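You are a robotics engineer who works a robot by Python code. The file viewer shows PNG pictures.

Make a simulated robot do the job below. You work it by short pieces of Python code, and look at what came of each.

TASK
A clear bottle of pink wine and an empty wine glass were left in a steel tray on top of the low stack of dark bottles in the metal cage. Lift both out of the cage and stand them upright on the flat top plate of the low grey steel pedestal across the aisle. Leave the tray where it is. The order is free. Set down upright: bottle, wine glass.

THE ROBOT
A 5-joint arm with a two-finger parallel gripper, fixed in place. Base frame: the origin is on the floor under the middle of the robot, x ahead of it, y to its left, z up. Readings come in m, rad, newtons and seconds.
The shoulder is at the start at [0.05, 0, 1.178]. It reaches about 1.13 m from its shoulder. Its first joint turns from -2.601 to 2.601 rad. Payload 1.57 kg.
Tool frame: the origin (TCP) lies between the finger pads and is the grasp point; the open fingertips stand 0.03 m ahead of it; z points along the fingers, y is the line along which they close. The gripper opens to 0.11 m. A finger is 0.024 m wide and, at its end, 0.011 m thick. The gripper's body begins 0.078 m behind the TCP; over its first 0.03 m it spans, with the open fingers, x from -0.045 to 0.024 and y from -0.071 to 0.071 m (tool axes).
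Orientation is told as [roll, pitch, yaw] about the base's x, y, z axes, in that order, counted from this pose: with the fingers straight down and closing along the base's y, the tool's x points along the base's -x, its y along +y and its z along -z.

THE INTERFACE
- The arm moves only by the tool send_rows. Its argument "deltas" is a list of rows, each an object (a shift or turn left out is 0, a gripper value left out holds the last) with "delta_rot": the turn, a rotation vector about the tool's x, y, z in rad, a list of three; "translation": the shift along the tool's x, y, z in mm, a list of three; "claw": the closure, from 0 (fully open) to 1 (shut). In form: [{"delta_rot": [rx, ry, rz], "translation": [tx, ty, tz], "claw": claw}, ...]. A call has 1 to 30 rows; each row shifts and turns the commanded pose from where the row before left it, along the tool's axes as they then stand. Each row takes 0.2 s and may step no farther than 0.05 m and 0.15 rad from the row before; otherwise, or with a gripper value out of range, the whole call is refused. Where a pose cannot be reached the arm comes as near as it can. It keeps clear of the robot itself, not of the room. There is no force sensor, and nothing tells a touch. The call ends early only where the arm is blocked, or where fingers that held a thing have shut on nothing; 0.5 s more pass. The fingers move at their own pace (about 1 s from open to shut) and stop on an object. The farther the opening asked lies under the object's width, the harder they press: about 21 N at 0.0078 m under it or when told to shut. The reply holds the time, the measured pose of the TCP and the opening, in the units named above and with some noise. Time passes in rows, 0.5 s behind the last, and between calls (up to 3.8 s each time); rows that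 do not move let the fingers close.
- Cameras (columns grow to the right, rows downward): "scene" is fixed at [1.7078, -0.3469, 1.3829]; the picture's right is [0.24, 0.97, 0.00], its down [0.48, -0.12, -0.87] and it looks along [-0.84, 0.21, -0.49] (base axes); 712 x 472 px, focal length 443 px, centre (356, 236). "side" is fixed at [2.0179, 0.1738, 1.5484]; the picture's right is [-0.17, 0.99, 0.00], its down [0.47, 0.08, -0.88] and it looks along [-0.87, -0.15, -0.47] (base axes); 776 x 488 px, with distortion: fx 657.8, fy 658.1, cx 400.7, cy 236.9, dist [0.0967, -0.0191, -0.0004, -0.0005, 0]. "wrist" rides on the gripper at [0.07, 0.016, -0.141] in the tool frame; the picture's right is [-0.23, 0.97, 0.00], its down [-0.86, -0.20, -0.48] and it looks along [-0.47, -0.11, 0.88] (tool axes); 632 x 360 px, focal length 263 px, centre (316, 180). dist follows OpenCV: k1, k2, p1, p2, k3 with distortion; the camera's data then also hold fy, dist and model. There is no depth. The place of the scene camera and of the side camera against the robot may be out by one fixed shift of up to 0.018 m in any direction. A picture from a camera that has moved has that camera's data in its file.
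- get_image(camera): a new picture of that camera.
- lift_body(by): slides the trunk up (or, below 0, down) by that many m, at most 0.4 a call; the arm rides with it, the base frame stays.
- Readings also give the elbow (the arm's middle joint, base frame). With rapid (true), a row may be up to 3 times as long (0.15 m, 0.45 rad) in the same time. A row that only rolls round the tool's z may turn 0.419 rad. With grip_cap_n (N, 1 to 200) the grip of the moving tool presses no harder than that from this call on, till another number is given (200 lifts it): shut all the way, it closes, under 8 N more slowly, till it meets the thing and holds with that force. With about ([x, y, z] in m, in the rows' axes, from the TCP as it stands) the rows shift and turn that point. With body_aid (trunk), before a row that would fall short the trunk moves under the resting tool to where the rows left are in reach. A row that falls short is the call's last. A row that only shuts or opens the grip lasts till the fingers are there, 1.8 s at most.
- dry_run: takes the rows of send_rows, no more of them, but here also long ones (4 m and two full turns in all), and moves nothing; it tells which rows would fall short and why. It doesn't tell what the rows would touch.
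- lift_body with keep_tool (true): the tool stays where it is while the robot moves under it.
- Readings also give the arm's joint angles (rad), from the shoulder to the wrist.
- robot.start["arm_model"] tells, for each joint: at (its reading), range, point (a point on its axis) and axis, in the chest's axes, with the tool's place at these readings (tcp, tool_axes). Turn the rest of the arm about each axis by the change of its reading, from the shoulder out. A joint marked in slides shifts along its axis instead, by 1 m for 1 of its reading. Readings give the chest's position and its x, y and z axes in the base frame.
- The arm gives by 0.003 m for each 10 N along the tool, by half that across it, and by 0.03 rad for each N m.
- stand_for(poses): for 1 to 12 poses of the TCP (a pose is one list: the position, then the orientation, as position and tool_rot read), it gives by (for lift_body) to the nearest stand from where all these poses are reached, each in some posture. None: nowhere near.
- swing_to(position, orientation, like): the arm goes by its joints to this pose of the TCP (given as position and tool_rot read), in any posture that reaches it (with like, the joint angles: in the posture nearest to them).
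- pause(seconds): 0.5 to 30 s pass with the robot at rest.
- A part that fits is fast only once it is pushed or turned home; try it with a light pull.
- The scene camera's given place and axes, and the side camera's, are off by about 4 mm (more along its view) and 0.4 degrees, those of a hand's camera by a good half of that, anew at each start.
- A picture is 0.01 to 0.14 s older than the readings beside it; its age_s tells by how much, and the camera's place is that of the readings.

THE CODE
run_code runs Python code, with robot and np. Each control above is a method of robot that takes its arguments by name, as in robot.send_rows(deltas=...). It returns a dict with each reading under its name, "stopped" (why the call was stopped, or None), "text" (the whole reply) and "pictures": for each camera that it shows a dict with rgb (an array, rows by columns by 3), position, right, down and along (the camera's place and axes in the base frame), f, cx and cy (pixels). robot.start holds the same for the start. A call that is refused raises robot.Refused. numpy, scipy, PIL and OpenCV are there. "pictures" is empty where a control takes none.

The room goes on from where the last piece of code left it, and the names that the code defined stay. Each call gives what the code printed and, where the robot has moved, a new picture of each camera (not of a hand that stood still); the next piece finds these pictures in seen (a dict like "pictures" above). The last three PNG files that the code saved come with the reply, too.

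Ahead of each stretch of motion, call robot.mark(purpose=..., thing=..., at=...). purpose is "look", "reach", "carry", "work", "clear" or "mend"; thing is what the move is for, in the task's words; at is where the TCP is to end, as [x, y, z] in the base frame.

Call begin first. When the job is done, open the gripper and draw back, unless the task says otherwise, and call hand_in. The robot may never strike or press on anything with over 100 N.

Request:
begin()

```text
The code runs in /workdir/runs/start0.
clock: 0.0
position: [0.6723, -0.1044, 0.9411]
tool_rot: [0.0, -0.002, 0.001]
gripper_width: 0.1098
joint angles: [0.178, 0.0, 0.0, 0.112, 0.005, -1.571, -0.18]
elbow: [0.573, -0.0971, 1.1783]
trunk travel left (down, up): [-0.673, 0.297]
chest position: [0.001, 0.0046, 1.1786]
chest axes: [[1.0, 0.0, 0.0001], [0.0, 1.0, -0.0049], [-0.0001, 0.0049, 1.0]]
at 0 s; pictures: scene, wrist, side
```

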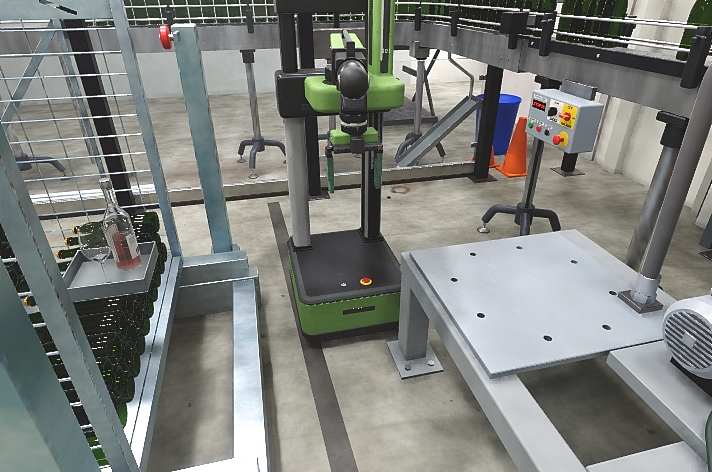

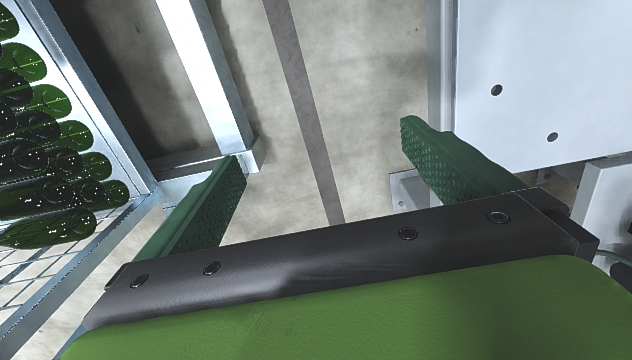

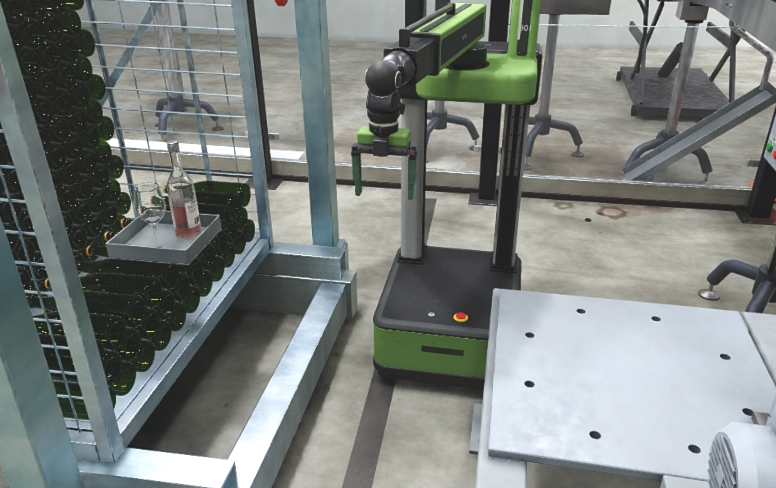

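```python
import json
s=robot.start
for k,v in s.items():
    if k!='pictures': print(k, v)
for c,p in s['pictures'].items():
    print(c,{k:v for k,v in p.items() if k!='rgb'}, p['rgb'].shape)
from PIL import Image
def crop(p,box,sc,name):
    im=Image.fromarray(np.asarray(p['rgb']).astype(np.uint8)).crop(box)
    im=im.resize((im.width*sc,im.height*sc),Image.BICUBIC); im.save(name)
crop(s['pictures']['scene'],(40,160,200,320),6,'a.png')
crop(s['pictures']['side'],(90,125,250,285),6,'b.png')
```

```text
stopped None
text clock: 0.0
position: [0.6723, -0.1044, 0.9411]
tool_rot: [0.0, -0.002, 0.001]
gripper_width: 0.1098
joint angles: [0.178, 0.0, 0.0, 0.112, 0.005, -1.571, -0.18]
elbow: [0.573, -0.0971, 1.1783]
trunk travel left (down, up): [-0.673, 0.297]
chest position: [0.001, 0.0046, 1.1786]
chest axes: [[1.0, 0.0, 0.0001], [0.0, 1.0, -0.0049], [-0.0001, 0.0049, 1.0]]
clock 0.0
position [0.6723, -0.1044, 0.9411]
tool_rot [0.0, -0.002, 0.001]
gripper_width 0.1098
joint angles [0.178, 0.0, 0.0, 0.112, 0.005, -1.571, -0.18]
elbow [0.573, -0.0971, 1.1783]
trunk travel left (down, up) [-0.673, 0.297]
chest position [0.001, 0.0046, 1.1786]
chest axes [[1.0, 0.0, 0.0001], [0.0, 1.0, -0.0049], [-0.0001, 0.0049, 1.0]]
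arm_model {'at': [0.17872, 0.0, 0.0, 0.11153, 0.00471, -1.5701, -0.17942], 'range': [[-2.56563, 2.56563], [0.0, 0.0], [0.0, 0.0], [0.0, 0.38397], [-2.86234, 2.86234], [-2.00713, 2.00713], [-3.00197, 3.00197]], 'point': [[0.0501, -0.0052, -0.1109], [0.0501, -0.0058, -0.0009], [0.4437, -0.0769, -0.0012], [0.5732, -0.1003, -0.0014], [0.5732, -0.1003, -0.0014], [0.6716, -0.1181, -0.0015], [0.6716, -0.1175, -0.0665]], 'axis': [[-0.0001, 0.0049, -1.0], [0.0, 0.0, 0.0], [0.0, 0.0, 0.0], [0.9841, -0.1778, -0.001], [0.9841, -0.1778, -0.001], [-0.1778, -0.984, -0.0095], [0.0014, 0.0094, -1.0]], 'slides': [False, False, False, True, False, False, False], 'tcp': [0.6719, -0.1158, -0.2395], 'tool_axes': [[-1.0, -0.0005, -0.0014], [-0.0006, 1.0, 0.0094], [0.0014, 0.0094, -1.0]]}
scene {'position': array([ 1.7078, -0.3469,  1.3829]), 'right': array([0.2411, 0.9705, 0.    ]), 'down': array([ 0.4793, -0.1191, -0.8695]), 'along': array([-0.8439,  0.2097, -0.4939]), 'f': 443.3, 'cx': 356.0, 'cy': 236.0, 'age_s': 0.042} (472, 712, 3)
wrist {'position': array([ 0.6009, -0.0903,  1.0818]), 'right': array([2.277e-01, 9.738e-01, 5.000e-04]), 'down': array([ 0.8537, -0.1998,  0.4809]), 'along': array([ 0.4684, -0.1091, -0.8767]), 'f': 263.4, 'cx': 316.0, 'cy': 180.0, 'age_s': 0.026} (360, 632, 3)
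side {'position': array([2.0179, 0.1738, 1.5484]), 'right': array([-0.17  ,  0.9854,  0.    ]), 'down': array([ 0.4656,  0.0803, -0.8813]), 'along': array([-0.8685, -0.1499, -0.4725]), 'f': 657.8, 'cx': 400.7, 'cy': 236.9, 'fy': 658.1, 'dist': array([ 0.0967, -0.0191, -0.0004, -0.0005,  0.    ]), 'model': 'radial', 'age_s': 0.04} (488, 776, 3)
at 0 s; pictures: a.png, b.png
```

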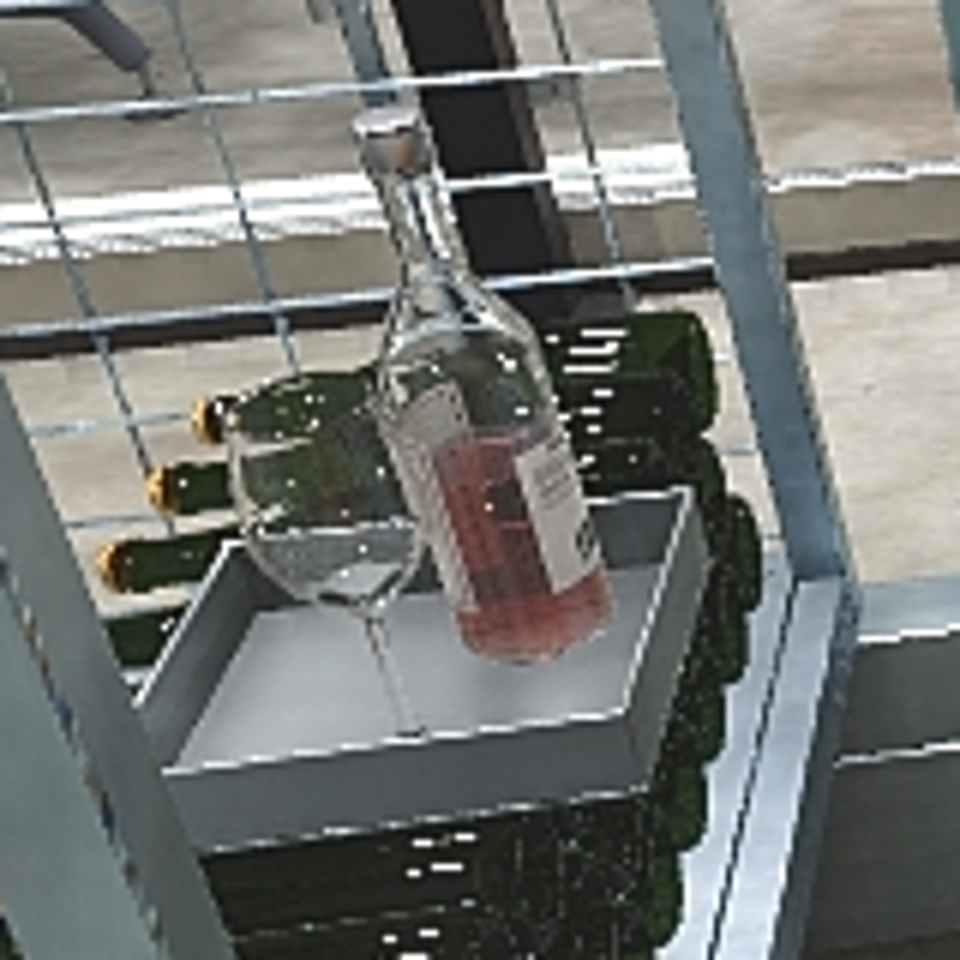

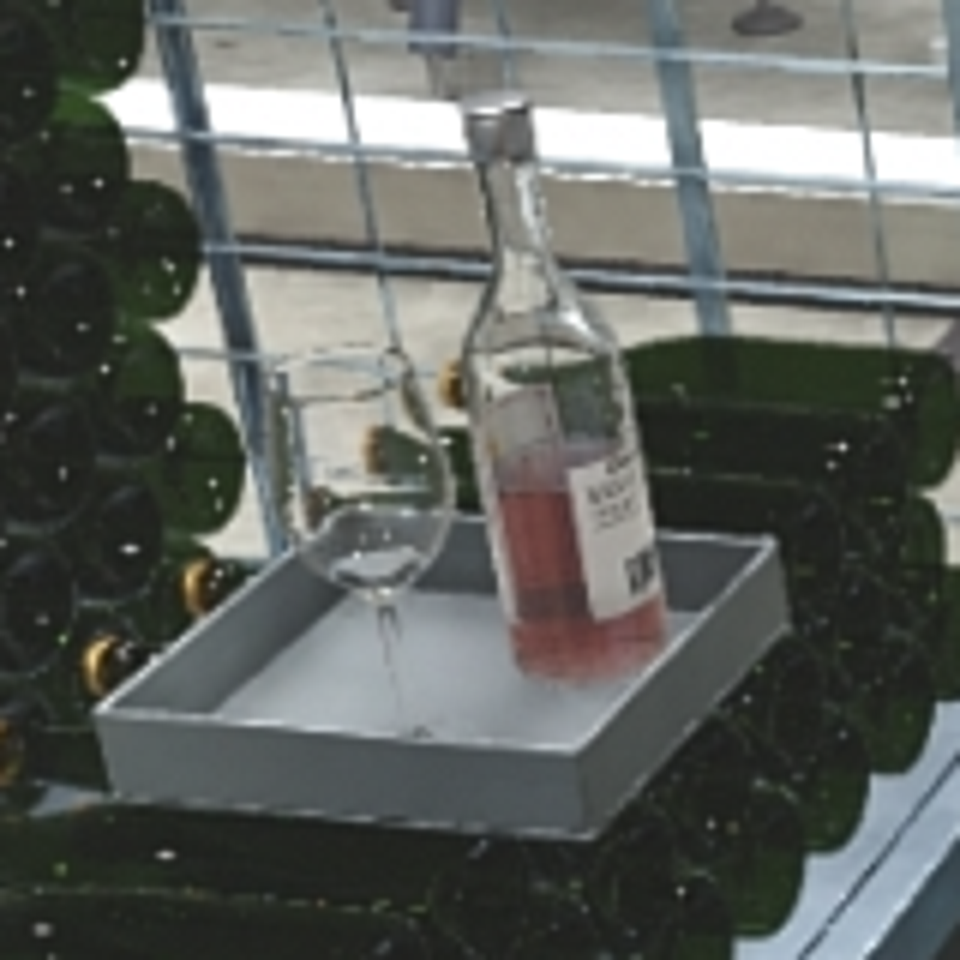

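```python
import cv2
from scipy.spatial.transform import Rotation as Rot
np.set_printoptions(precision=4,suppress=True)
def avg(cam,n=6):
    ps=[robot.get_image(camera=cam)['pictures'][cam] for _ in range(n)]
    p=dict(ps[-1]); p['rgb']=np.mean([np.asarray(q['rgb'],float) for q in ps],0).round().astype(np.uint8); return p
SC=avg('scene'); SD=avg('side')
def Kd(p):
    K=np.array([[p['f'],0,p['cx']],[0,p.get('fy',p['f']),p['cy']],[0,0,1.]]); d=np.array(p.get('dist',np.zeros(5)),float); return K,d
def Rc(p): return np.array([p['right'],p['down'],p['along']],float)
def ray(p,uv):
    K,d=Kd(p); x=cv2.undistortPoints(np.array([[uv]],float),K,d)[0,0]
    v=Rc(p).T@np.array([x[0],x[1],1]); return np.array(p['position'],float),v/np.linalg.norm(v)
def proj(p,X):
    X=np.atleast_2d(X).astype(float); K,d=Kd(p); c=(X-p['position'])@Rc(p).T
    return cv2.projectPoints(c,np.zeros(3),np.zeros(3),K,d)[0][:,0]
def tri(*obs):
    A=np.zeros((3,3));b=np.zeros(3);rs=[ray(p,uv) for p,uv in obs]
    for o,v in rs:
        M=np.eye(3)-np.outer(v,v);A+=M;b+=M@o
    X=np.linalg.solve(A,b); return X,[round(float(np.linalg.norm(np.cross(X-o,v))),4) for o,v in rs]
def onz(p,uv,z):
    o,v=ray(p,uv); return o+v*(z-o[2])/v[2]
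a=lambda x,y:(40+x/6,160+y/6)
b=lambda x,y:(90+x/6,125+y/6)
for n,u,v in [('cap',a(387,120),b(497,103)),('stemtop',a(372,612),b(385,600)),('stembot',a(412,733),b(418,735)),('tray far aisle',a(690,490),b(772,540)),('tray near aisle',a(627,712),b(577,752)),('tray far back',a(228,542),b(340,508)),('tray near aisle bot',a(645,790),b(592,838))]:
    print(n,*tri((SC,u),(SD,v)))
for n,u,v in [('plate c1',(409,253),(499,290)),('plate c2',(491,374),(489,450)),('h1',(454,279.5),(529.5,335)),('h2',(481,316),(529.5,384)),('h3',(548,338),(595,435)),('h4',(473,254.5),(581,311)),('h5',(519.5,248.5),(656,318.5)),('h6',(606.5,327.5),(694,449))]:
    print(n,*tri((SC,u),(SD,v)))
crop(SC,(0,0,712,472),2,'a.png');crop(SD,(0,0,776,488),2,'b.png')
```

```text
cap [ 0.3593 -0.7689  0.8883] [0.0026, 0.0026]
stemtop [ 0.4796 -0.8015  0.6832] [0.0016, 0.0016]
stembot [ 0.4666 -0.8067  0.603 ] [0.0012, 0.0012]
tray far aisle [ 0.3153 -0.6875  0.6435] [0.0027, 0.0027]
tray near aisle [ 0.5347 -0.6869  0.6423] [0.0015, 0.0015]
tray far back [ 0.3197 -0.9173  0.6452] [0.0018, 0.0018]
tray near aisle bot [ 0.5289 -0.6904  0.5923] [0.0016, 0.0016]
plate c1 [0.3994 0.1802 0.5192] [0.0018, 0.0018]
plate c2 [1.0046 0.183  0.5175] [0.0, 0.0]
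h1 [0.6041 0.2654 0.5236] [0.0004, 0.0004]
h2 [0.7942 0.2647 0.5225] [0.0015, 0.0015]
h3 [0.9304 0.3977 0.5254] [0.0001, 0.0001]
h4 [0.4724 0.4015 0.5235] [0.0017, 0.0017]
h5 [0.4738 0.5914 0.5232] [0.0026, 0.0026]
h6 [0.9311 0.5887 0.5244] [0.0005, 0.0005]
at 0 s; pictures: a.png, b.png
```

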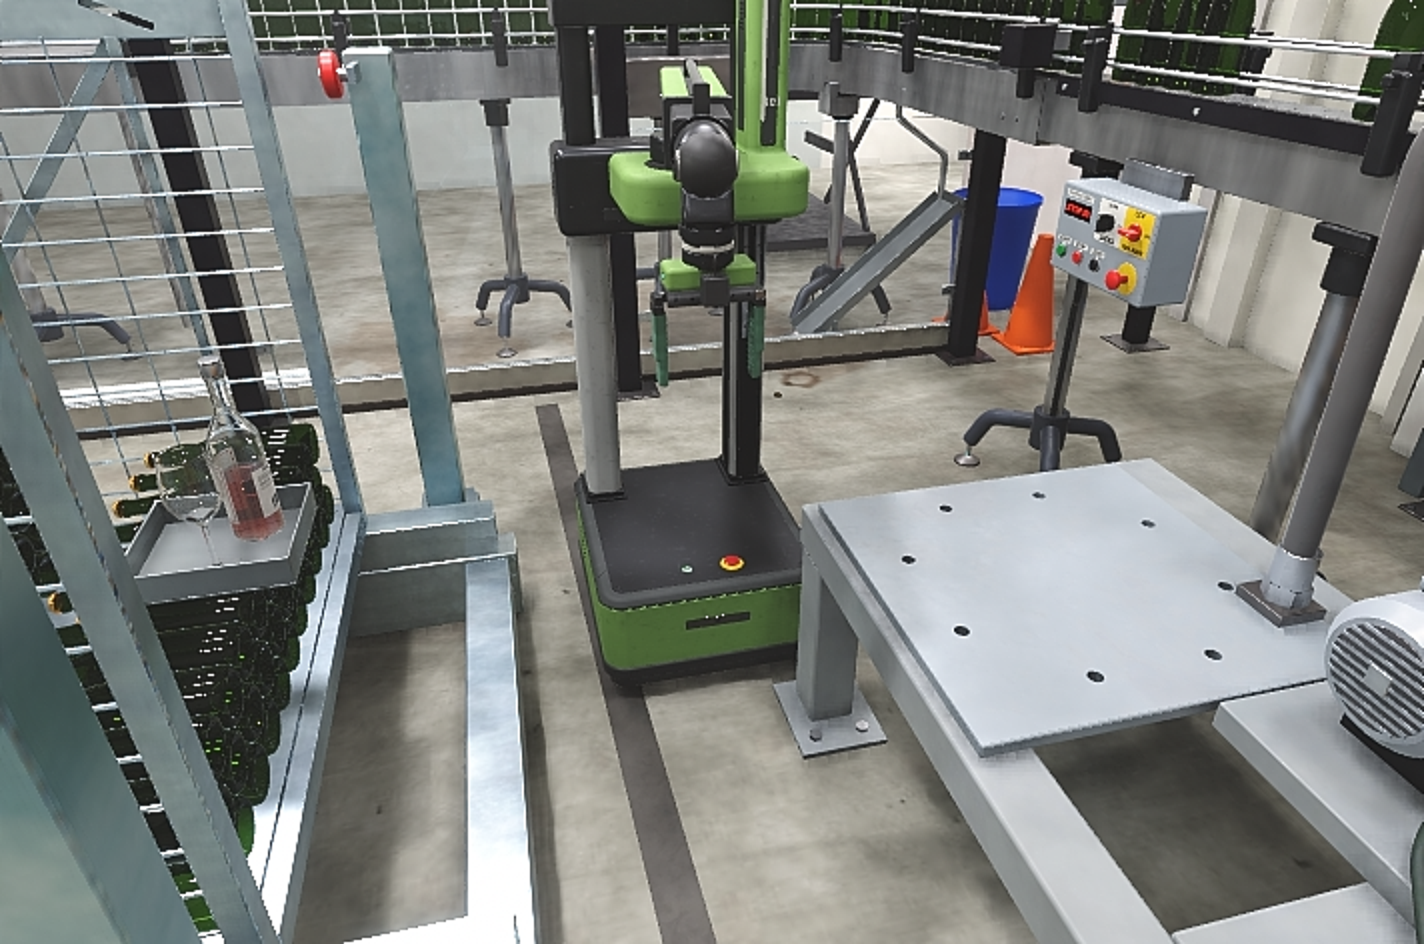

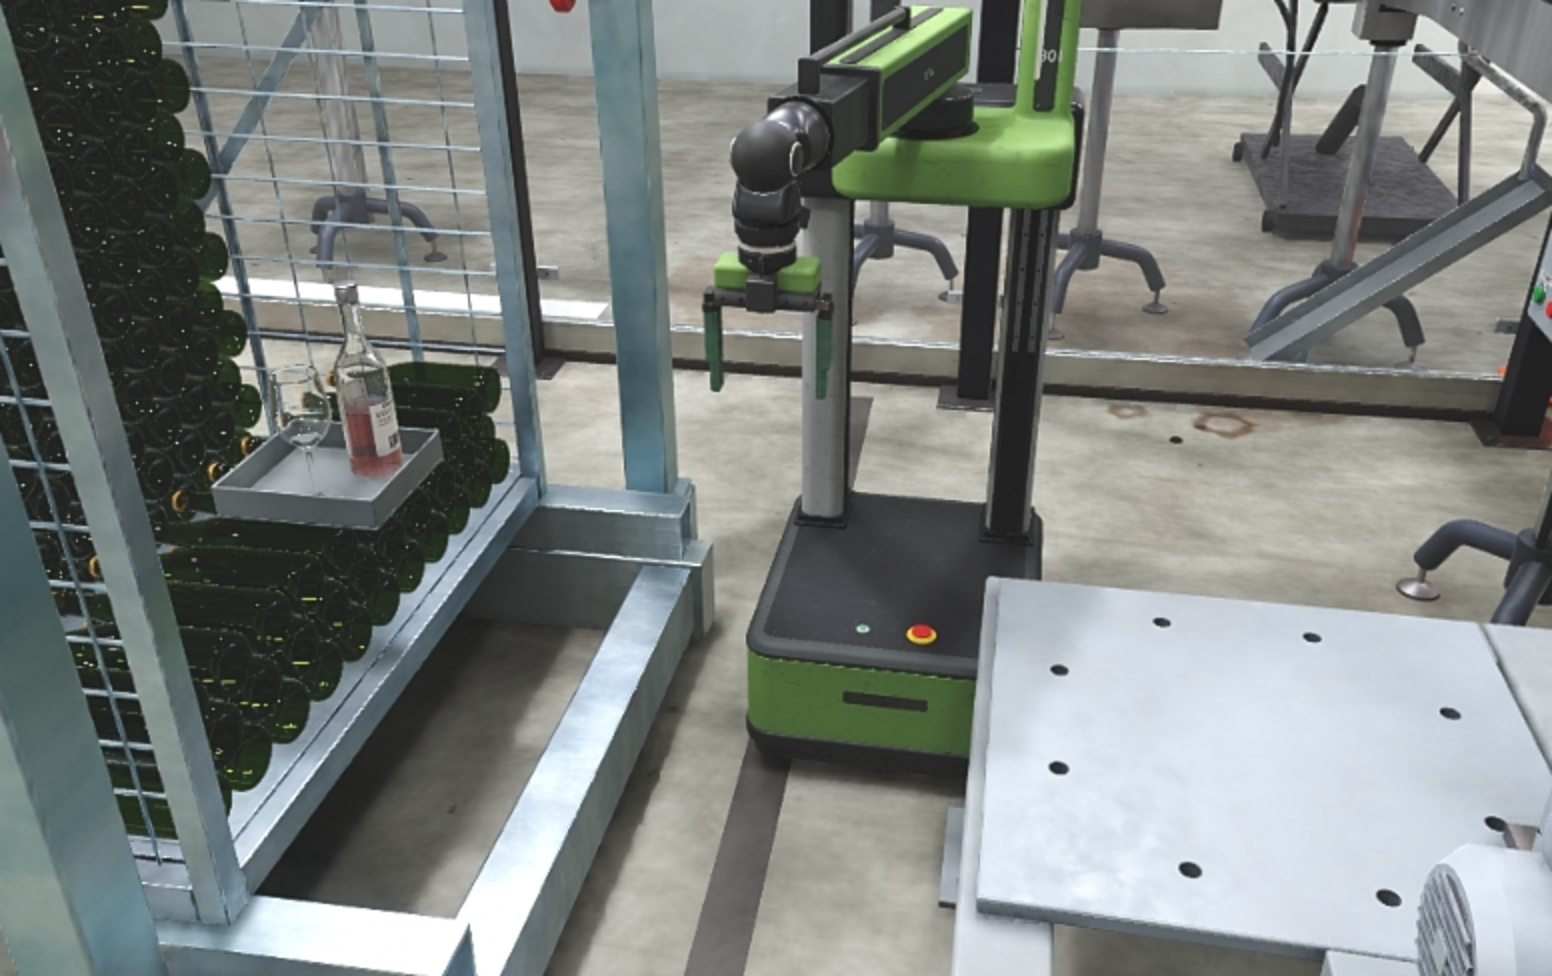

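```python
from PIL import ImageDraw
R0=np.array([[-1,0,0],[0,1,0],[0,0,-1.]])
def Rof(rpy): return Rot.from_euler('xyz',rpy).as_matrix()@R0
def rpyof(R): return Rot.from_matrix(R@R0.T).as_euler('xyz')
def ov(p,box,sc,name,pts=(),lines=(),gain=1.0,grid=0):
    arr=np.asarray(p['rgb']).astype(float)
    if gain!=1: arr=255*(arr/255)**(1/gain)
    im=Image.fromarray(arr.astype(np.uint8)).crop(box)
    im=im.resize((im.width*sc,im.height*sc),Image.BICUBIC); d=ImageDraw.Draw(im)
    T=lambda uv:((uv[0]-box[0])*sc,(uv[1]-box[1])*sc)
    for X in pts:
        x,y=T(proj(p,X)[0]); d.ellipse([x-3,y-3,x+3,y+3],outline=(255,0,0))
    for L in lines:
        d.line([T(u) for u in proj(p,np.array(L))],fill=(255,255,0),width=1)
    if name: im.save(name)
    return im
P=np.array(s['position']);R=Rof(s['tool_rot'])
def fingers(P,R,w):
    L=[]
    for sg in(-1,1):
        y0=sg*w/2;y1=sg*(w/2+.011)
        L.append([P+R@np.array(q) for q in [(-.012,y0,.03),(.012,y0,.03),(.012,y1,.03),(-.012,y1,.03),(-.012,y0,.03),(-.012,y0,-.078),(.012,y0,-.078),(.012,y0,.03)]])
    L.append([P+R@np.array(q) for q in [(-.045,-.071,-.078),(.024,-.071,-.078),(.024,.071,-.078),(-.045,.071,-.078),(-.045,-.071,-.078)]])
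    return L
ov(SC,(300,100,400,210),9,'a.png',[P],fingers(P,R,.11))
ov(SD,(335,100,435,210),9,'b.png',[P],fingers(P,R,.11))
W0=avg('wrist')
ov(W0,(0,0,632,360),2,'c.png',[P,[0.6041,0.2654,0.5236],[0.7942,0.2647,0.5225]],fingers(P,R,.11))
h=lambda x,y:(x/2,y/2)
for n,u,v in [('cage far post foot',h(352,513),h(531,478)),('estop',h(731,561),h(921,631)),('greenbtn',h(687,568),h(863,629)),('thick post foot near-left',h(429,507),h(626,489)),('thick post foot near-right',h(462,503),h(668,493)),('red wheel bottom',h(333,98),h(562,11))]:
    print(n,*tri((SC,u),(SD,v)))
print(onz(SD,h(225,920),0.34),onz(SD,h(240,890),0.37))
print(tri((SC,(454,279.5)),(SD,(529.5,335)),(W0,(553,137))),tri((SC,(481,316)),(SD,(529.5,384)),(W0,(496.5,90))))
```

```text
cage far post foot [-0.0951 -0.7188  0.3387] [0.0025, 0.0025]
estop [0.2235 0.0632 0.2946] [0.0023, 0.0023]
greenbtn [ 0.2241 -0.0322  0.2905] [0.0002, 0.0002]
thick post foot near-left [-0.2089 -0.5692  0.265 ] [0.004, 0.004]
thick post foot near-right [-0.2555 -0.496   0.2374] [0.0039, 0.0039]
red wheel bottom [-0.1689 -0.6008  1.1789] [0.0037, 0.0037]
[ 1.0016 -0.6867  0.34  ] [ 0.9828 -0.6735  0.37  ]
(array([0.804 , 0.2159, 0.6788]), [0.0561, 0.0371, 0.0271]) (array([0.7847, 0.2638, 0.5117]), [0.0068, 0.0041, 0.0094])
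at 0 s; pictures: a.png, b.png, c.png
```

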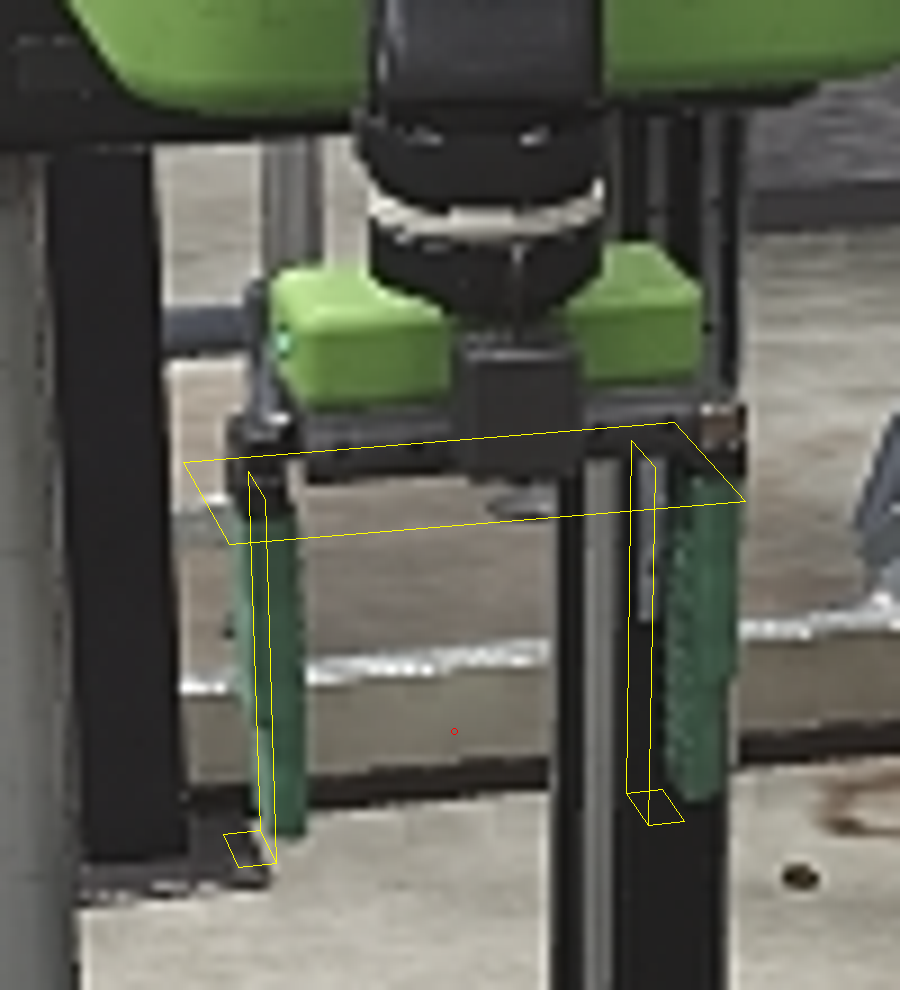

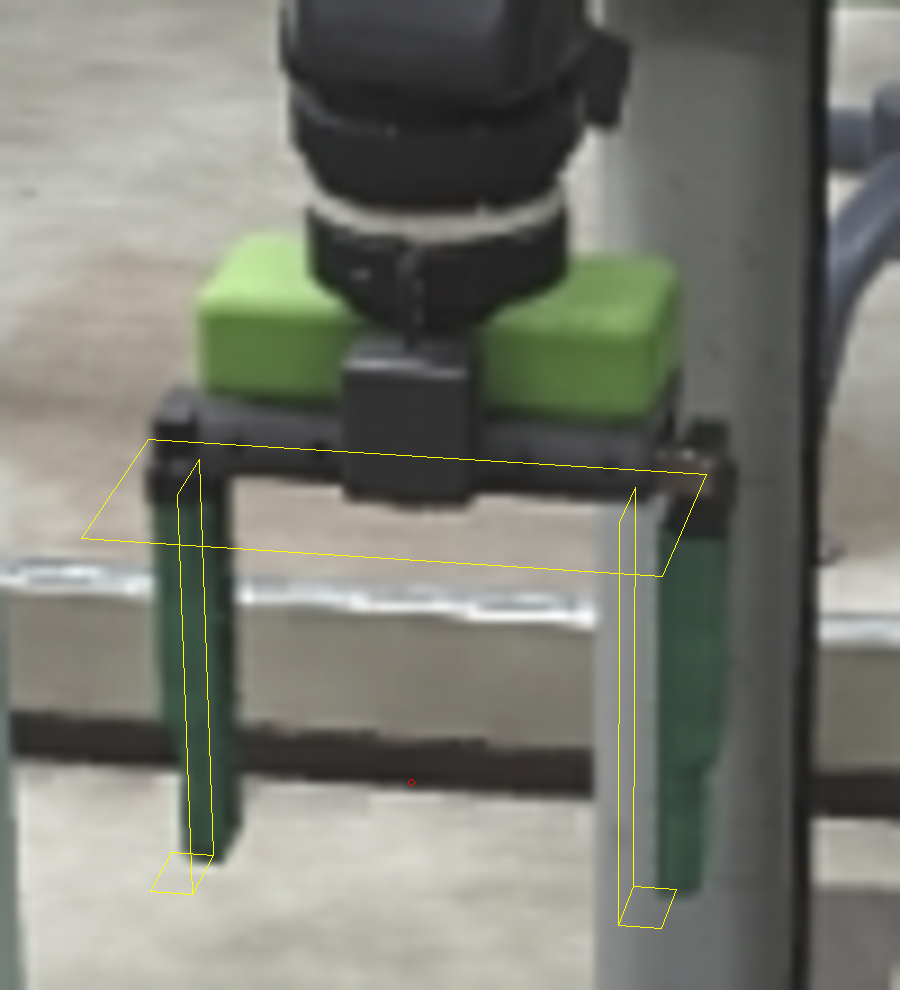

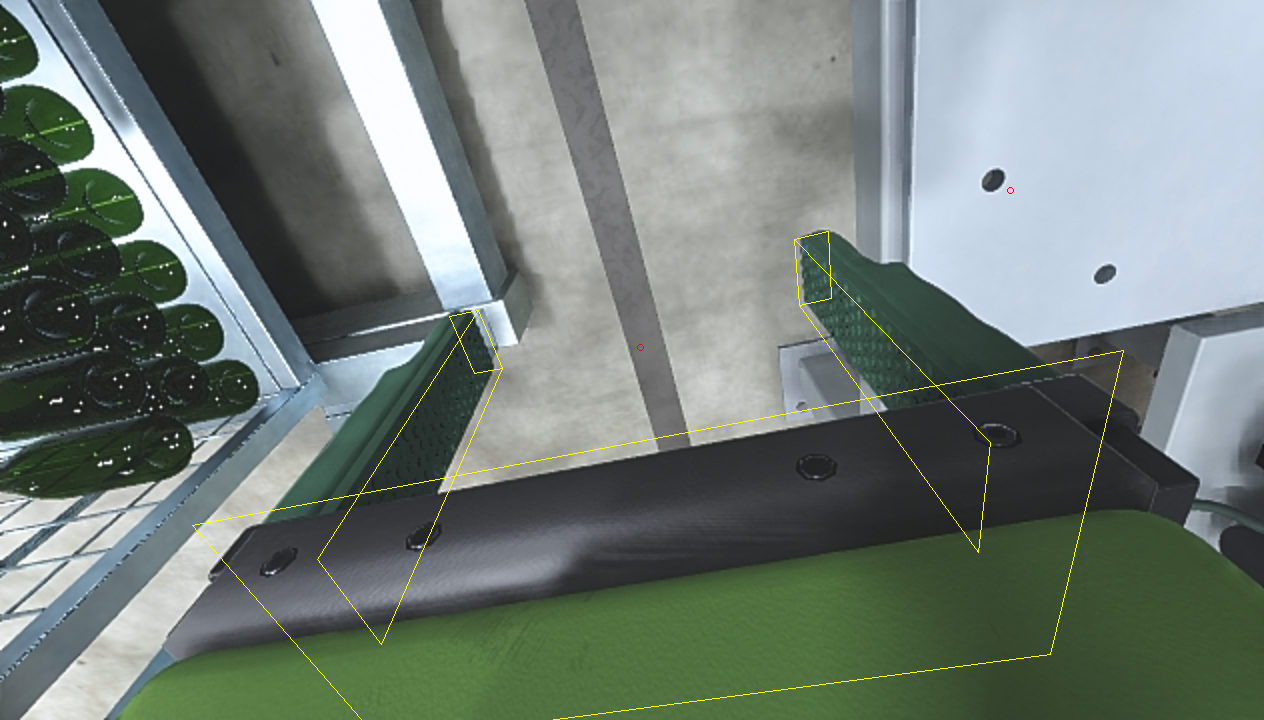

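```python
from scipy.optimize import least_squares
SC0=avg('scene',12); SD0=avg('side',12)
ov(SC0,(70,170,150,290),9,'a.png',gain=1.4)
ov(SD0,(125,135,210,255),9,'b.png',gain=1.4)
ov(SD0,(128,175,178,260),14,'c.png',gain=1.0)
```

```text
at 0 s; pictures: a.png, b.png, c.png
```

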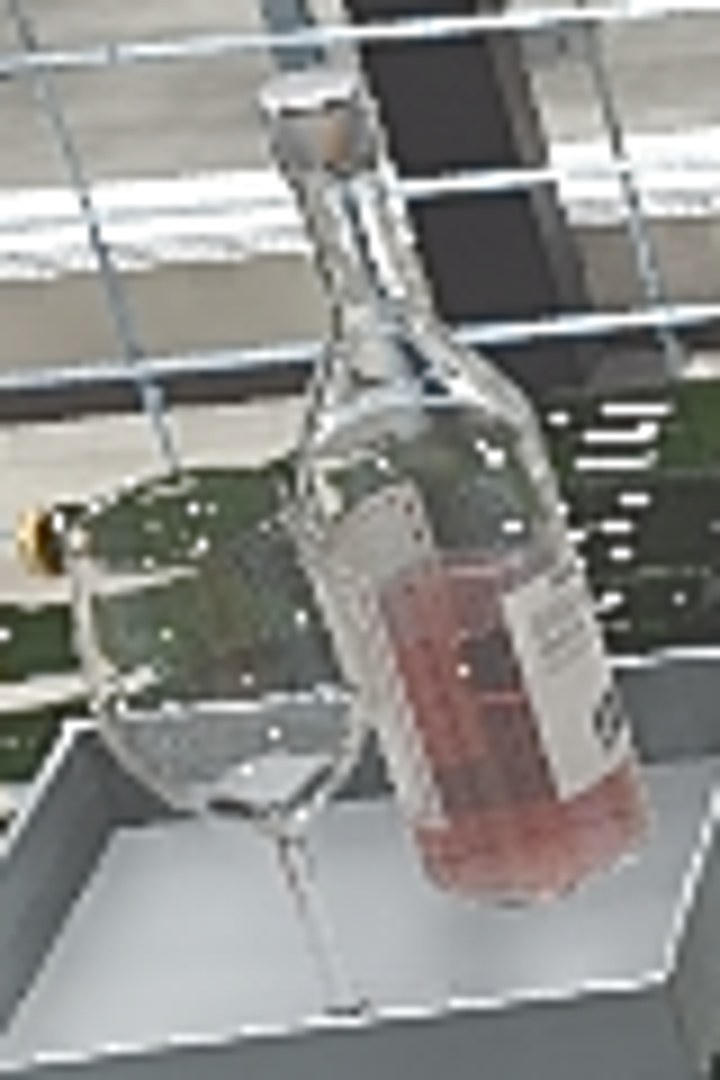

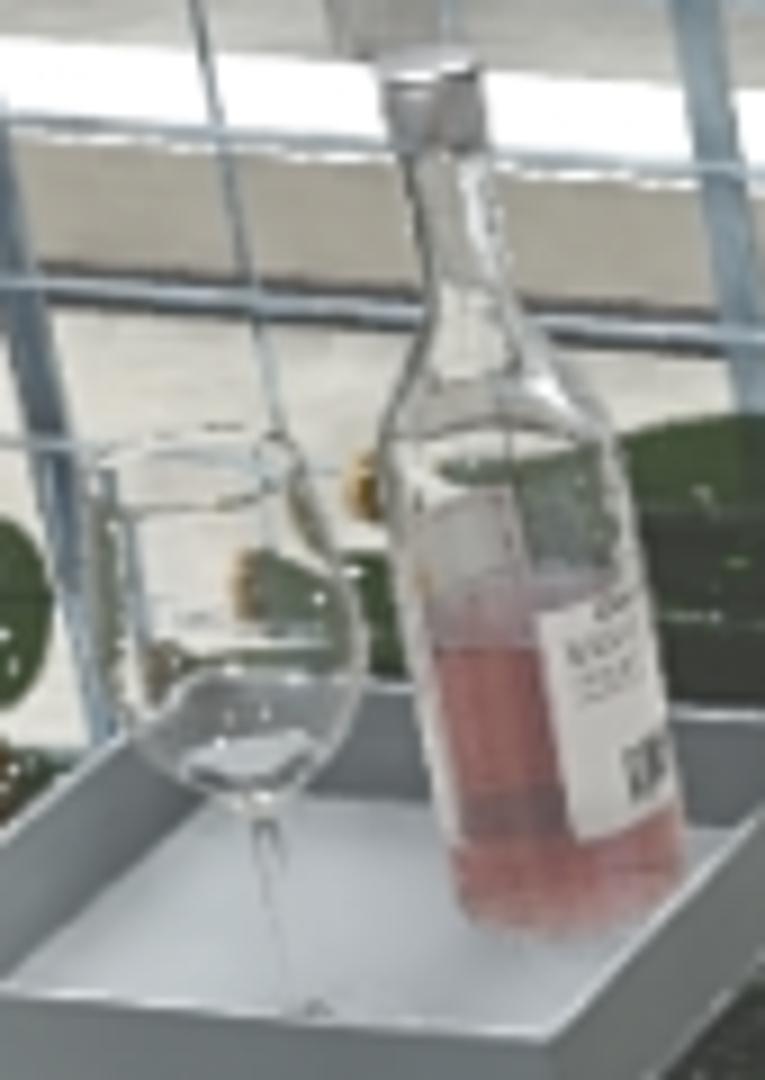

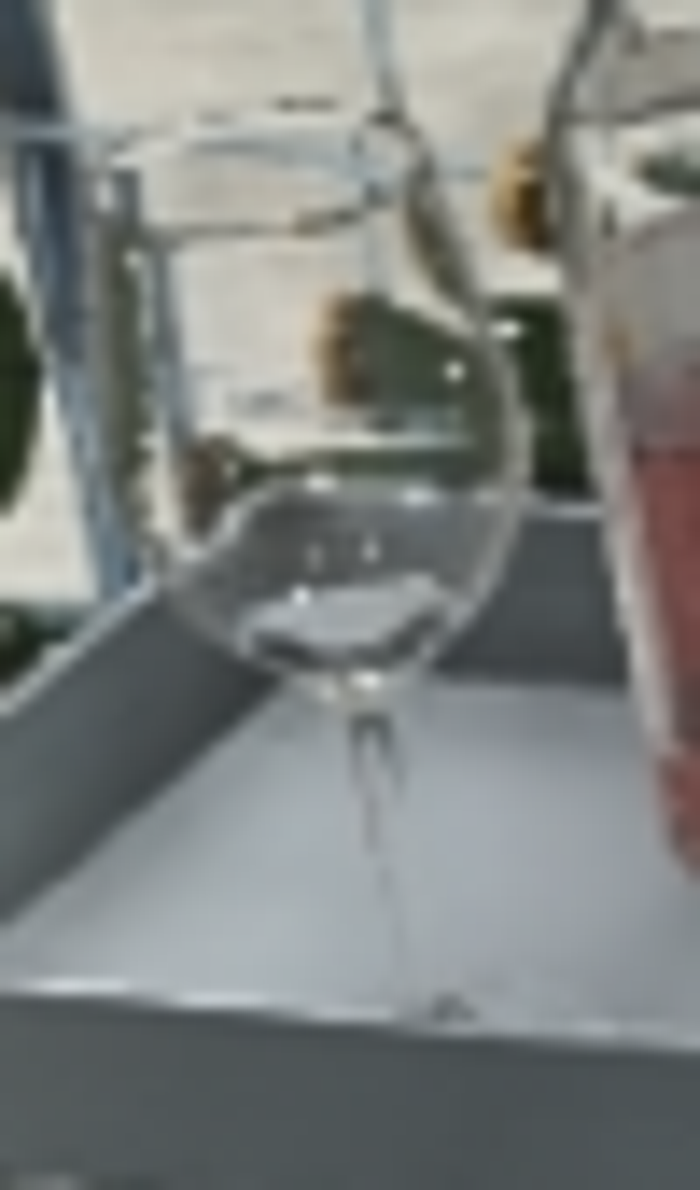

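```python
a=lambda x,y:(70+x/9,170+y/9); b=lambda x,y:(125+x/9,135+y/9)
for n,u,v in [('cap',a(312,92),b(430,62)),('neck',a(375,280),b(470,270)),('body',a(455,580),b(523,580)),('base',a(535,840),b(572,890)),('rim',a(175,525),b(195,468)),('bowl',a(228,680),b(238,660))]:
    print(n,*tri((SC0,u),(SD0,v)))
# fingertips
ta=lambda x,y:(300+x/9,100+y/9); tb=lambda x,y:(335+x/9,100+y/9)
f1=tri((SC0,ta(281,826)),(SD0,tb(211,849)))[0]; f2=tri((SC0,ta(697,788)),(SD0,tb(683,884)))[0]
print(f1,f2,(f1+f2)/2-(P+R@[0,0,.03]))
def rings(c,prof):
    t=np.linspace(0,2*np.pi,40)
    return [np.c_[c[0]+r*np.cos(t),c[1]+r*np.sin(t),np.full(40,c[2]+z)] for z,r in prof]
BP=[(0,.036),(.06,.037),(.12,.037),(.175,.037),(.225,.014),(.292,.0155)]
GP=[(0,.034),(.01,.005),(.08,.005),(.105,.032),(.125,.0385),(.15,.037),(.197,.03)]
L=rings([.364,-.768,.596],BP)+rings([.472,-.804,.596],GP)
ov(SC0,(70,170,150,290),9,'a.png',lines=L,gain=1.4)
ov(SD0,(125,135,210,255),9,'b.png',lines=L,gain=1.4)
def Rgr(az,pitch):
    z=np.array([np.cos(az)*np.cos(pitch),np.sin(az)*np.cos(pitch),-np.sin(pitch)]); y=np.array([-np.sin(az),np.cos(az),0]); return np.c_[np.cross(y,z),y,z]
SH=np.array([.051,-.001])
def pol(az,r,z): return np.array([SH[0]+r*np.cos(az),SH[1]+r*np.sin(az),z])
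def rows_from(P,R,poses,claws=None):
    out=[]
    for i,(p,r) in enumerate(poses):
        d={'translation':(R.T@(p-P)*1000).tolist(),'delta_rot':Rot.from_matrix(R.T@r).as_rotvec().tolist()}
        if claws is not None and claws[i] is not None: d['claw']=float(claws[i])
        out.append(d);P,R=p,r
    return out
D=np.radians
print(robot.stand_for(poses=[list(pol(D(-68),.84,.73))+list(rpyof(Rgr(D(-68),D(20))))])['text'])
print(robot.dry_run(deltas=[{'translation':[0,0,20]}]*20)['text'])
print(robot.dry_run(deltas=rows_from(P,R,[(pol(D(-68),.75,.73),Rgr(D(-68),D(20)))]))['text'])
```

```text
cap [ 0.3608 -0.7682  0.8889] [0.0034, 0.0034]
neck [ 0.3657 -0.7646  0.8224] [0.0022, 0.0022]
body [ 0.3618 -0.7684  0.709 ] [0.0042, 0.0042]
base [ 0.3659 -0.7671  0.5997] [0.0004, 0.0004]
rim [ 0.4678 -0.8087  0.792 ] [0.0042, 0.0042]
bowl [ 0.4576 -0.8129  0.7258] [0.0001, 0.0001]
[ 0.6761 -0.1563  0.9196] [ 0.68   -0.0338  0.9207] [0.0057 0.0094 0.009 ]
by: None
would fall short: row 1, 2, 3, 4, 5, 6, 7, 8, 9, 10, 11, 12, 13, 14, 15, 16, 17, 18, 19, 20 (row 1: the arm can't take that pose from this posture; short by 0.02 m and 0.0 rad; the last pose is in reach with the trunk moved by -0.4 m; with body_aid the robot looks for a place from which the rows are in reach)
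would fall short: row 1 (row 1: the arm can't take that pose from this posture; short by 0.71 m and 1.641 rad; no clear posture reaches the last pose from here; with body_aid the robot looks for a place from which the rows are in reach)
at 0 s; pictures: scene, wrist, side, a.png, b.png
```

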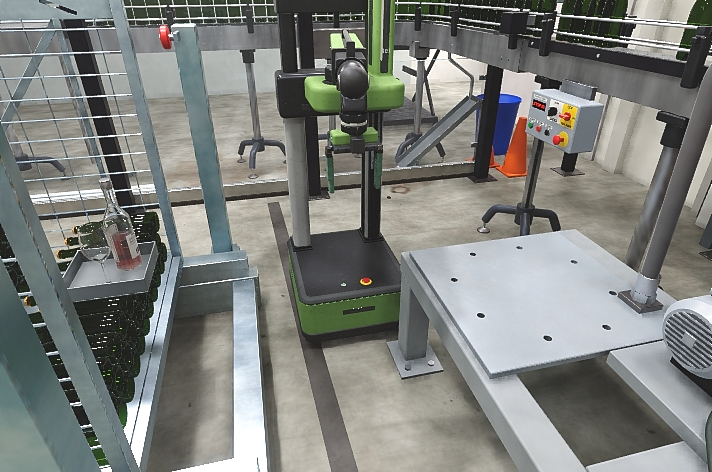

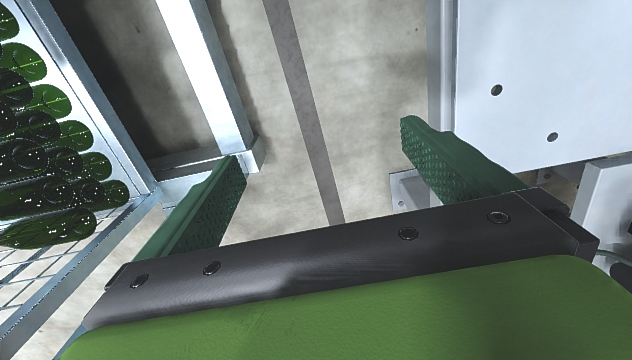

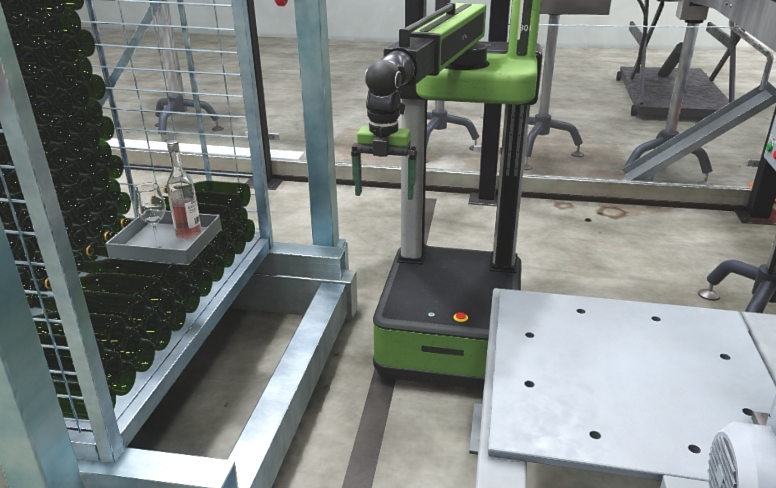

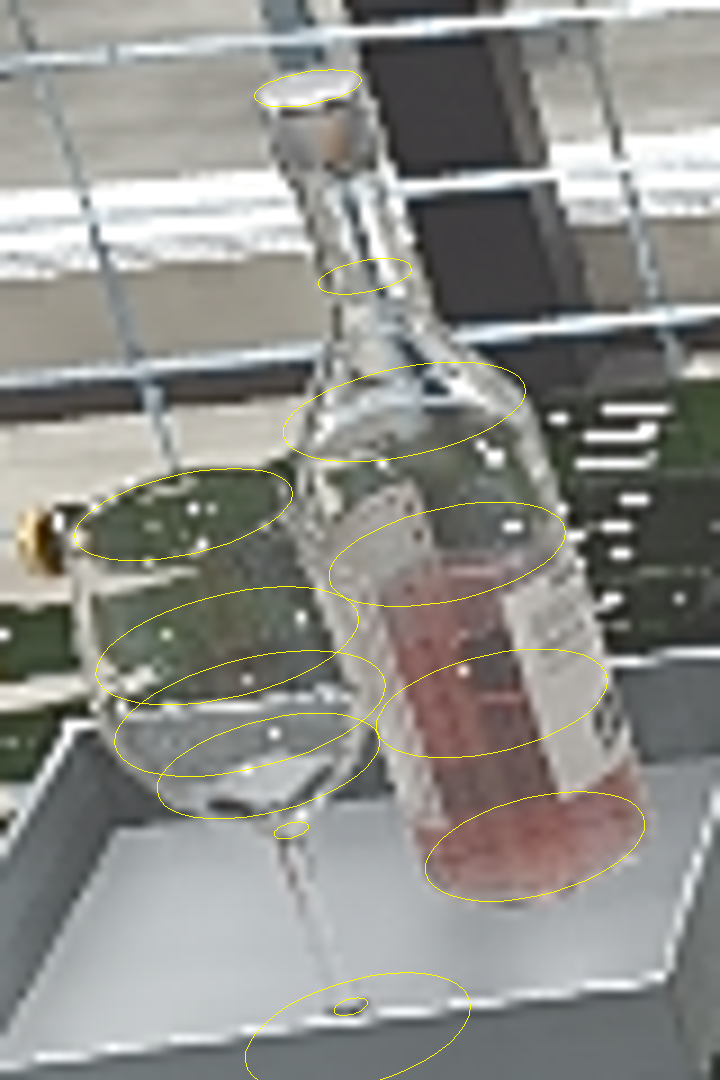

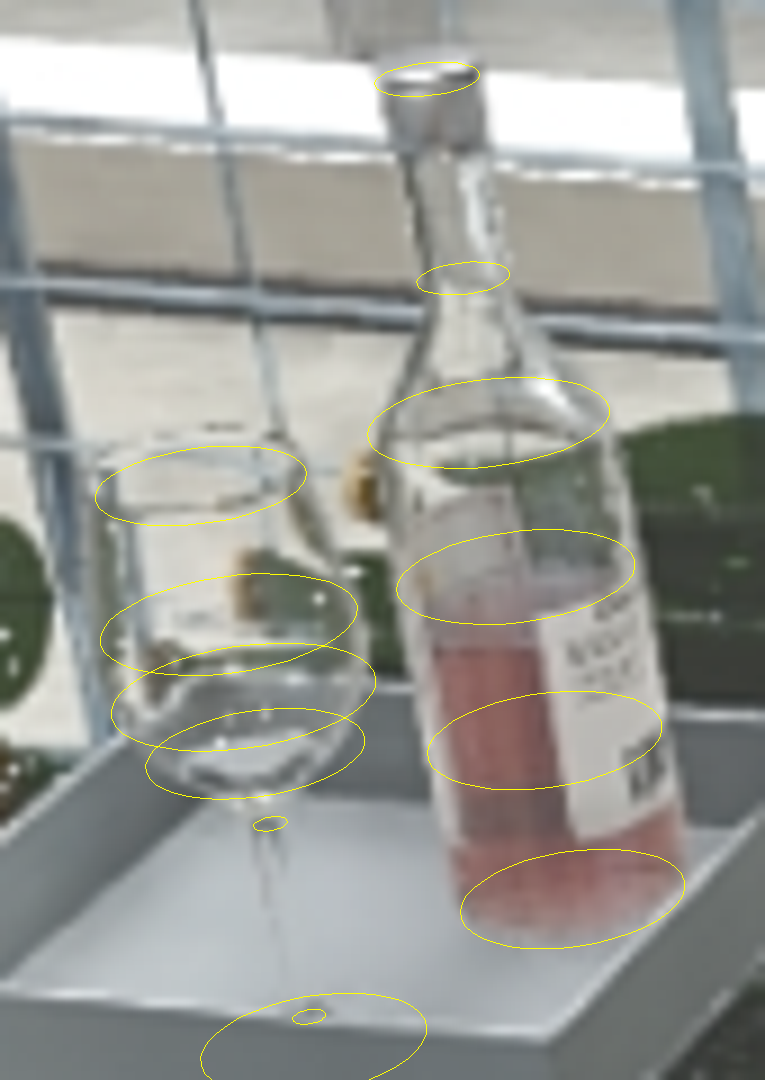

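```python
AM=s['arm_model']
def fk(q,rd):
    p=np.array(AM['tcp']);Rm=np.array(AM['tool_axes']).T
    for i in range(6,-1,-1):
        ax=np.array(AM['axis'][i]);
        if not ax.any(): continue
        ax=ax/np.linalg.norm(ax); dq=q[i]-AM['at'][i]
        if AM['slides'][i]: p=p+ax*dq
        else:
            M=Rot.from_rotvec(ax*dq).as_matrix();o=np.array(AM['point'][i]);p=o+M@(p-o);Rm=M@Rm
    C=np.array(rd['chest axes']).T
    return np.array(rd['chest position'])+C@p, Rot.from_matrix(C@Rm).as_matrix()
q0=np.array(s['joint angles'])
print(fk(q0,s))
for az in (-10,-30,-50,-60,-68,-75,30,45):
  for pit in (20,):
    q=np.array([D(-az),0,0,.09,0,-D(pit),0]); p,r=fk(q,s)
    print(az,pit,p,np.hypot(*(p[:2]-SH)),rpyof(r), Rot.from_matrix(r.T@Rgr(D(az),D(pit))).as_rotvec())
    print('  ',robot.stand_for(poses=[list(p)+list(rpyof(r))])['text'], [robot.stand_for(poses=[list(p-[0,0,dz])+list(rpyof(r))])['text'] for dz in (.3,.35,.365,.4)])
    ps=[fk(q0+(q-q0)*t,s) for t in np.linspace(0,1,29)[1:]]
    print('  ',robot.dry_run(deltas=rows_from(*fk(q0,s),ps))['text'])
```

```text
(array([ 0.6733, -0.1119,  0.9397]), array([[-1.    , -0.0019,  0.0007],
       [-0.0019,  1.    ,  0.0049],
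       [-0.0007,  0.0049, -1.    ]]))
-10 20 [ 0.8721 -0.146   1.0963] 0.8338149889138697 [ 0.0003 -1.2217 -0.1748] [-0.     -0.     -0.0001]
   by: 0.0 ['by: -0.3', 'by: None', 'by: None', 'by: -0.4']
   every row is in reach
-30 20 [ 0.7731 -0.418   1.0963] 0.8338508928558408 [ 0.0003 -1.2217 -0.5239] [-0.     -0.     -0.0001]
   by: 0.0 ['by: -0.3', 'by: None', 'by: None', 'by: -0.4']
   every row is in reach
-50 20 [ 0.587  -0.6398  1.0963] 0.8338676337457547 [ 0.0003 -1.2217 -0.873 ] [-0.     -0.     -0.0001]
   by: 0.0 ['by: -0.3', 'by: None', 'by: None', 'by: -0.4']
   would fall short: row 16 (row 16: the arm can't take that pose from this posture; short by 0.011 m and 0.017 rad; another posture of the arm reaches the last pose; with body_aid the robot looks for a place from which the rows are in reach)
-60 20 [ 0.4679 -0.7232  1.0963] 0.8338677159928539 [ 0.0003 -1.2217 -1.0475] [-0.     -0.     -0.0001]
   by: 0.0 ['by: -0.3', 'by: None', 'by: None', 'by: -0.4']
   would fall short: row 16 (row 16: the arm can't take that pose from this posture; short by 0.018 m and 0.035 rad; another posture of the arm reaches the last pose; with body_aid the robot looks for a place from which the rows are in reach)
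-68 20 [ 0.3634 -0.7741  1.0963] 0.8338636182637086 [ 0.0003 -1.2217 -1.1871] [-0.     -0.     -0.0001]
   by: 0.0 ['by: -0.3', 'by: None', 'by: None', 'by: -0.4']
   would fall short: row 16 (row 16: the arm can't take that pose from this posture; short by 0.03 m and 0.052 rad; another posture of the arm reaches the last pose; with body_aid the robot looks for a place from which the rows are in reach)
-75 20 [ 0.2668 -0.8064  1.0963] 0.8338570054315912 [ 0.0003 -1.2217 -1.3093] [-0.     -0.     -0.0001]
   by: 0.0 ['by: -0.3', 'by: None', 'by: None', 'by: -0.4']
   would fall short: row 14 (row 14: the arm can't take that pose from this posture; short by 0.012 m and 0.017 rad; another posture of the arm reaches the last pose; with body_aid the robot looks for a place from which the rows are in reach)
30 20 [0.7731 0.4157 1.0963] 0.8337071502690747 [ 0.0003 -1.2217  0.5233] [-0.     -0.     -0.0001]
   by: 0.0 ['by: -0.3', 'by: None', 'by: None', 'by: -0.4']
   every row is in reach
45 20 [0.6406 0.5883 1.0963] 0.8336622682784699 [ 0.0003 -1.2217  0.7851] [-0.     -0.     -0.0001]
   by: 0.0 ['by: -0.3', 'by: None', 'by: None', 'by: -0.4']
   every row is in reach
at 0 s; pictures: scene, wrist, side
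```

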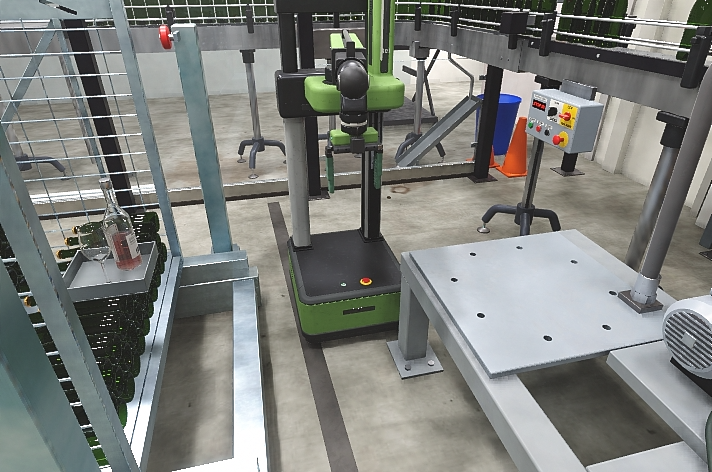

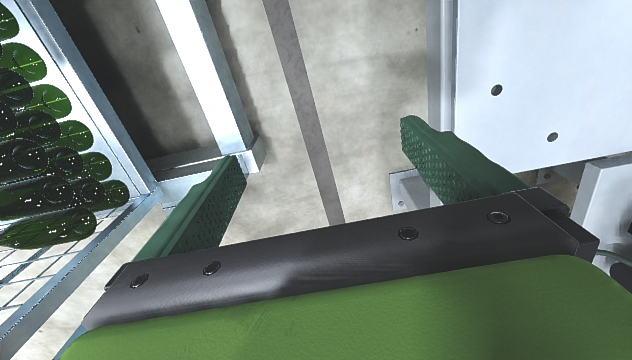

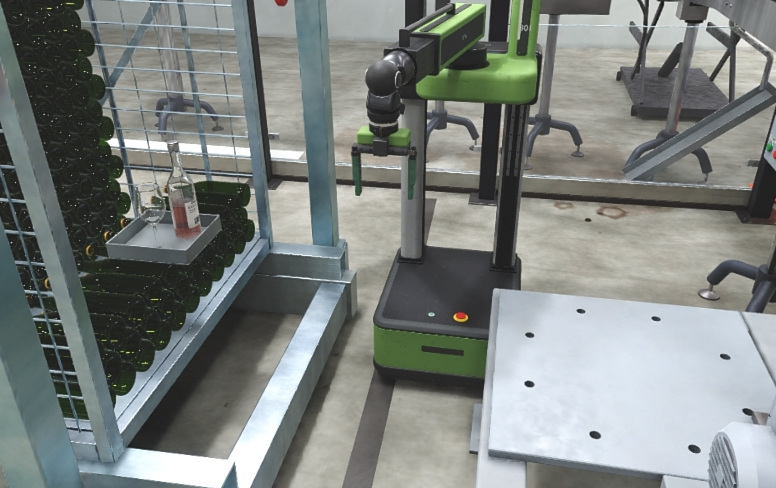

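```python
rs=[robot.get_image(camera='wrist') for _ in range(8)]
print(rs[0]['text'])
for r in rs: print(r.get('position'),r.get('tool_rot'),r.get('joint angles'),r.get('chest position'),r.get('elbow'),r['pictures']['wrist']['position'])
for dz in (-6,-4,-3,-2,-1,-.5,.5,1,2,3,4,6):
    print(dz,robot.dry_run(deltas=[{'translation':[0,0,dz]}])['text'][:150])
```

```text
taken
None None None None None [ 0.6009 -0.0903  1.0818]
None None None None None [ 0.6009 -0.0903  1.0818]
None None None None None [ 0.6009 -0.0903  1.0818]
None None None None None [ 0.6009 -0.0903  1.0818]
None None None None None [ 0.6009 -0.0903  1.0818]
None None None None None [ 0.6009 -0.0903  1.0818]
None None None None None [ 0.6009 -0.0903  1.0818]
None None None None None [ 0.6009 -0.0903  1.0818]
-6 would fall short: row 1 (row 1: the arm can't take that pose from this posture; short by 0.006 m and 0.0 rad; no clear posture reaches the last pose f
-4 would fall short: row 1 (row 1: the arm can't take that pose from this posture; short by 0.004 m and 0.0 rad; no clear posture reaches the last pose f
-3 would fall short: row 1 (row 1: the arm can't take that pose from this posture; short by 0.003 m and 0.0 rad; no clear posture reaches the last pose f
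-2 every row is in reach
-1 every row is in reach
-0.5 every row is in reach
0.5 every row is in reach
1 every row is in reach
2 every row is in reach
3 every row is in reach
4 would fall short: row 1 (row 1: the arm can't take that pose from this posture; short by 0.004 m and 0.0 rad; no clear posture reaches the last pose f
6 would fall short: row 1 (row 1: the arm can't take that pose from this posture; short by 0.006 m and 0.0 rad; no clear posture reaches the last pose f
at 0 s; pictures: scene, wrist, side
```

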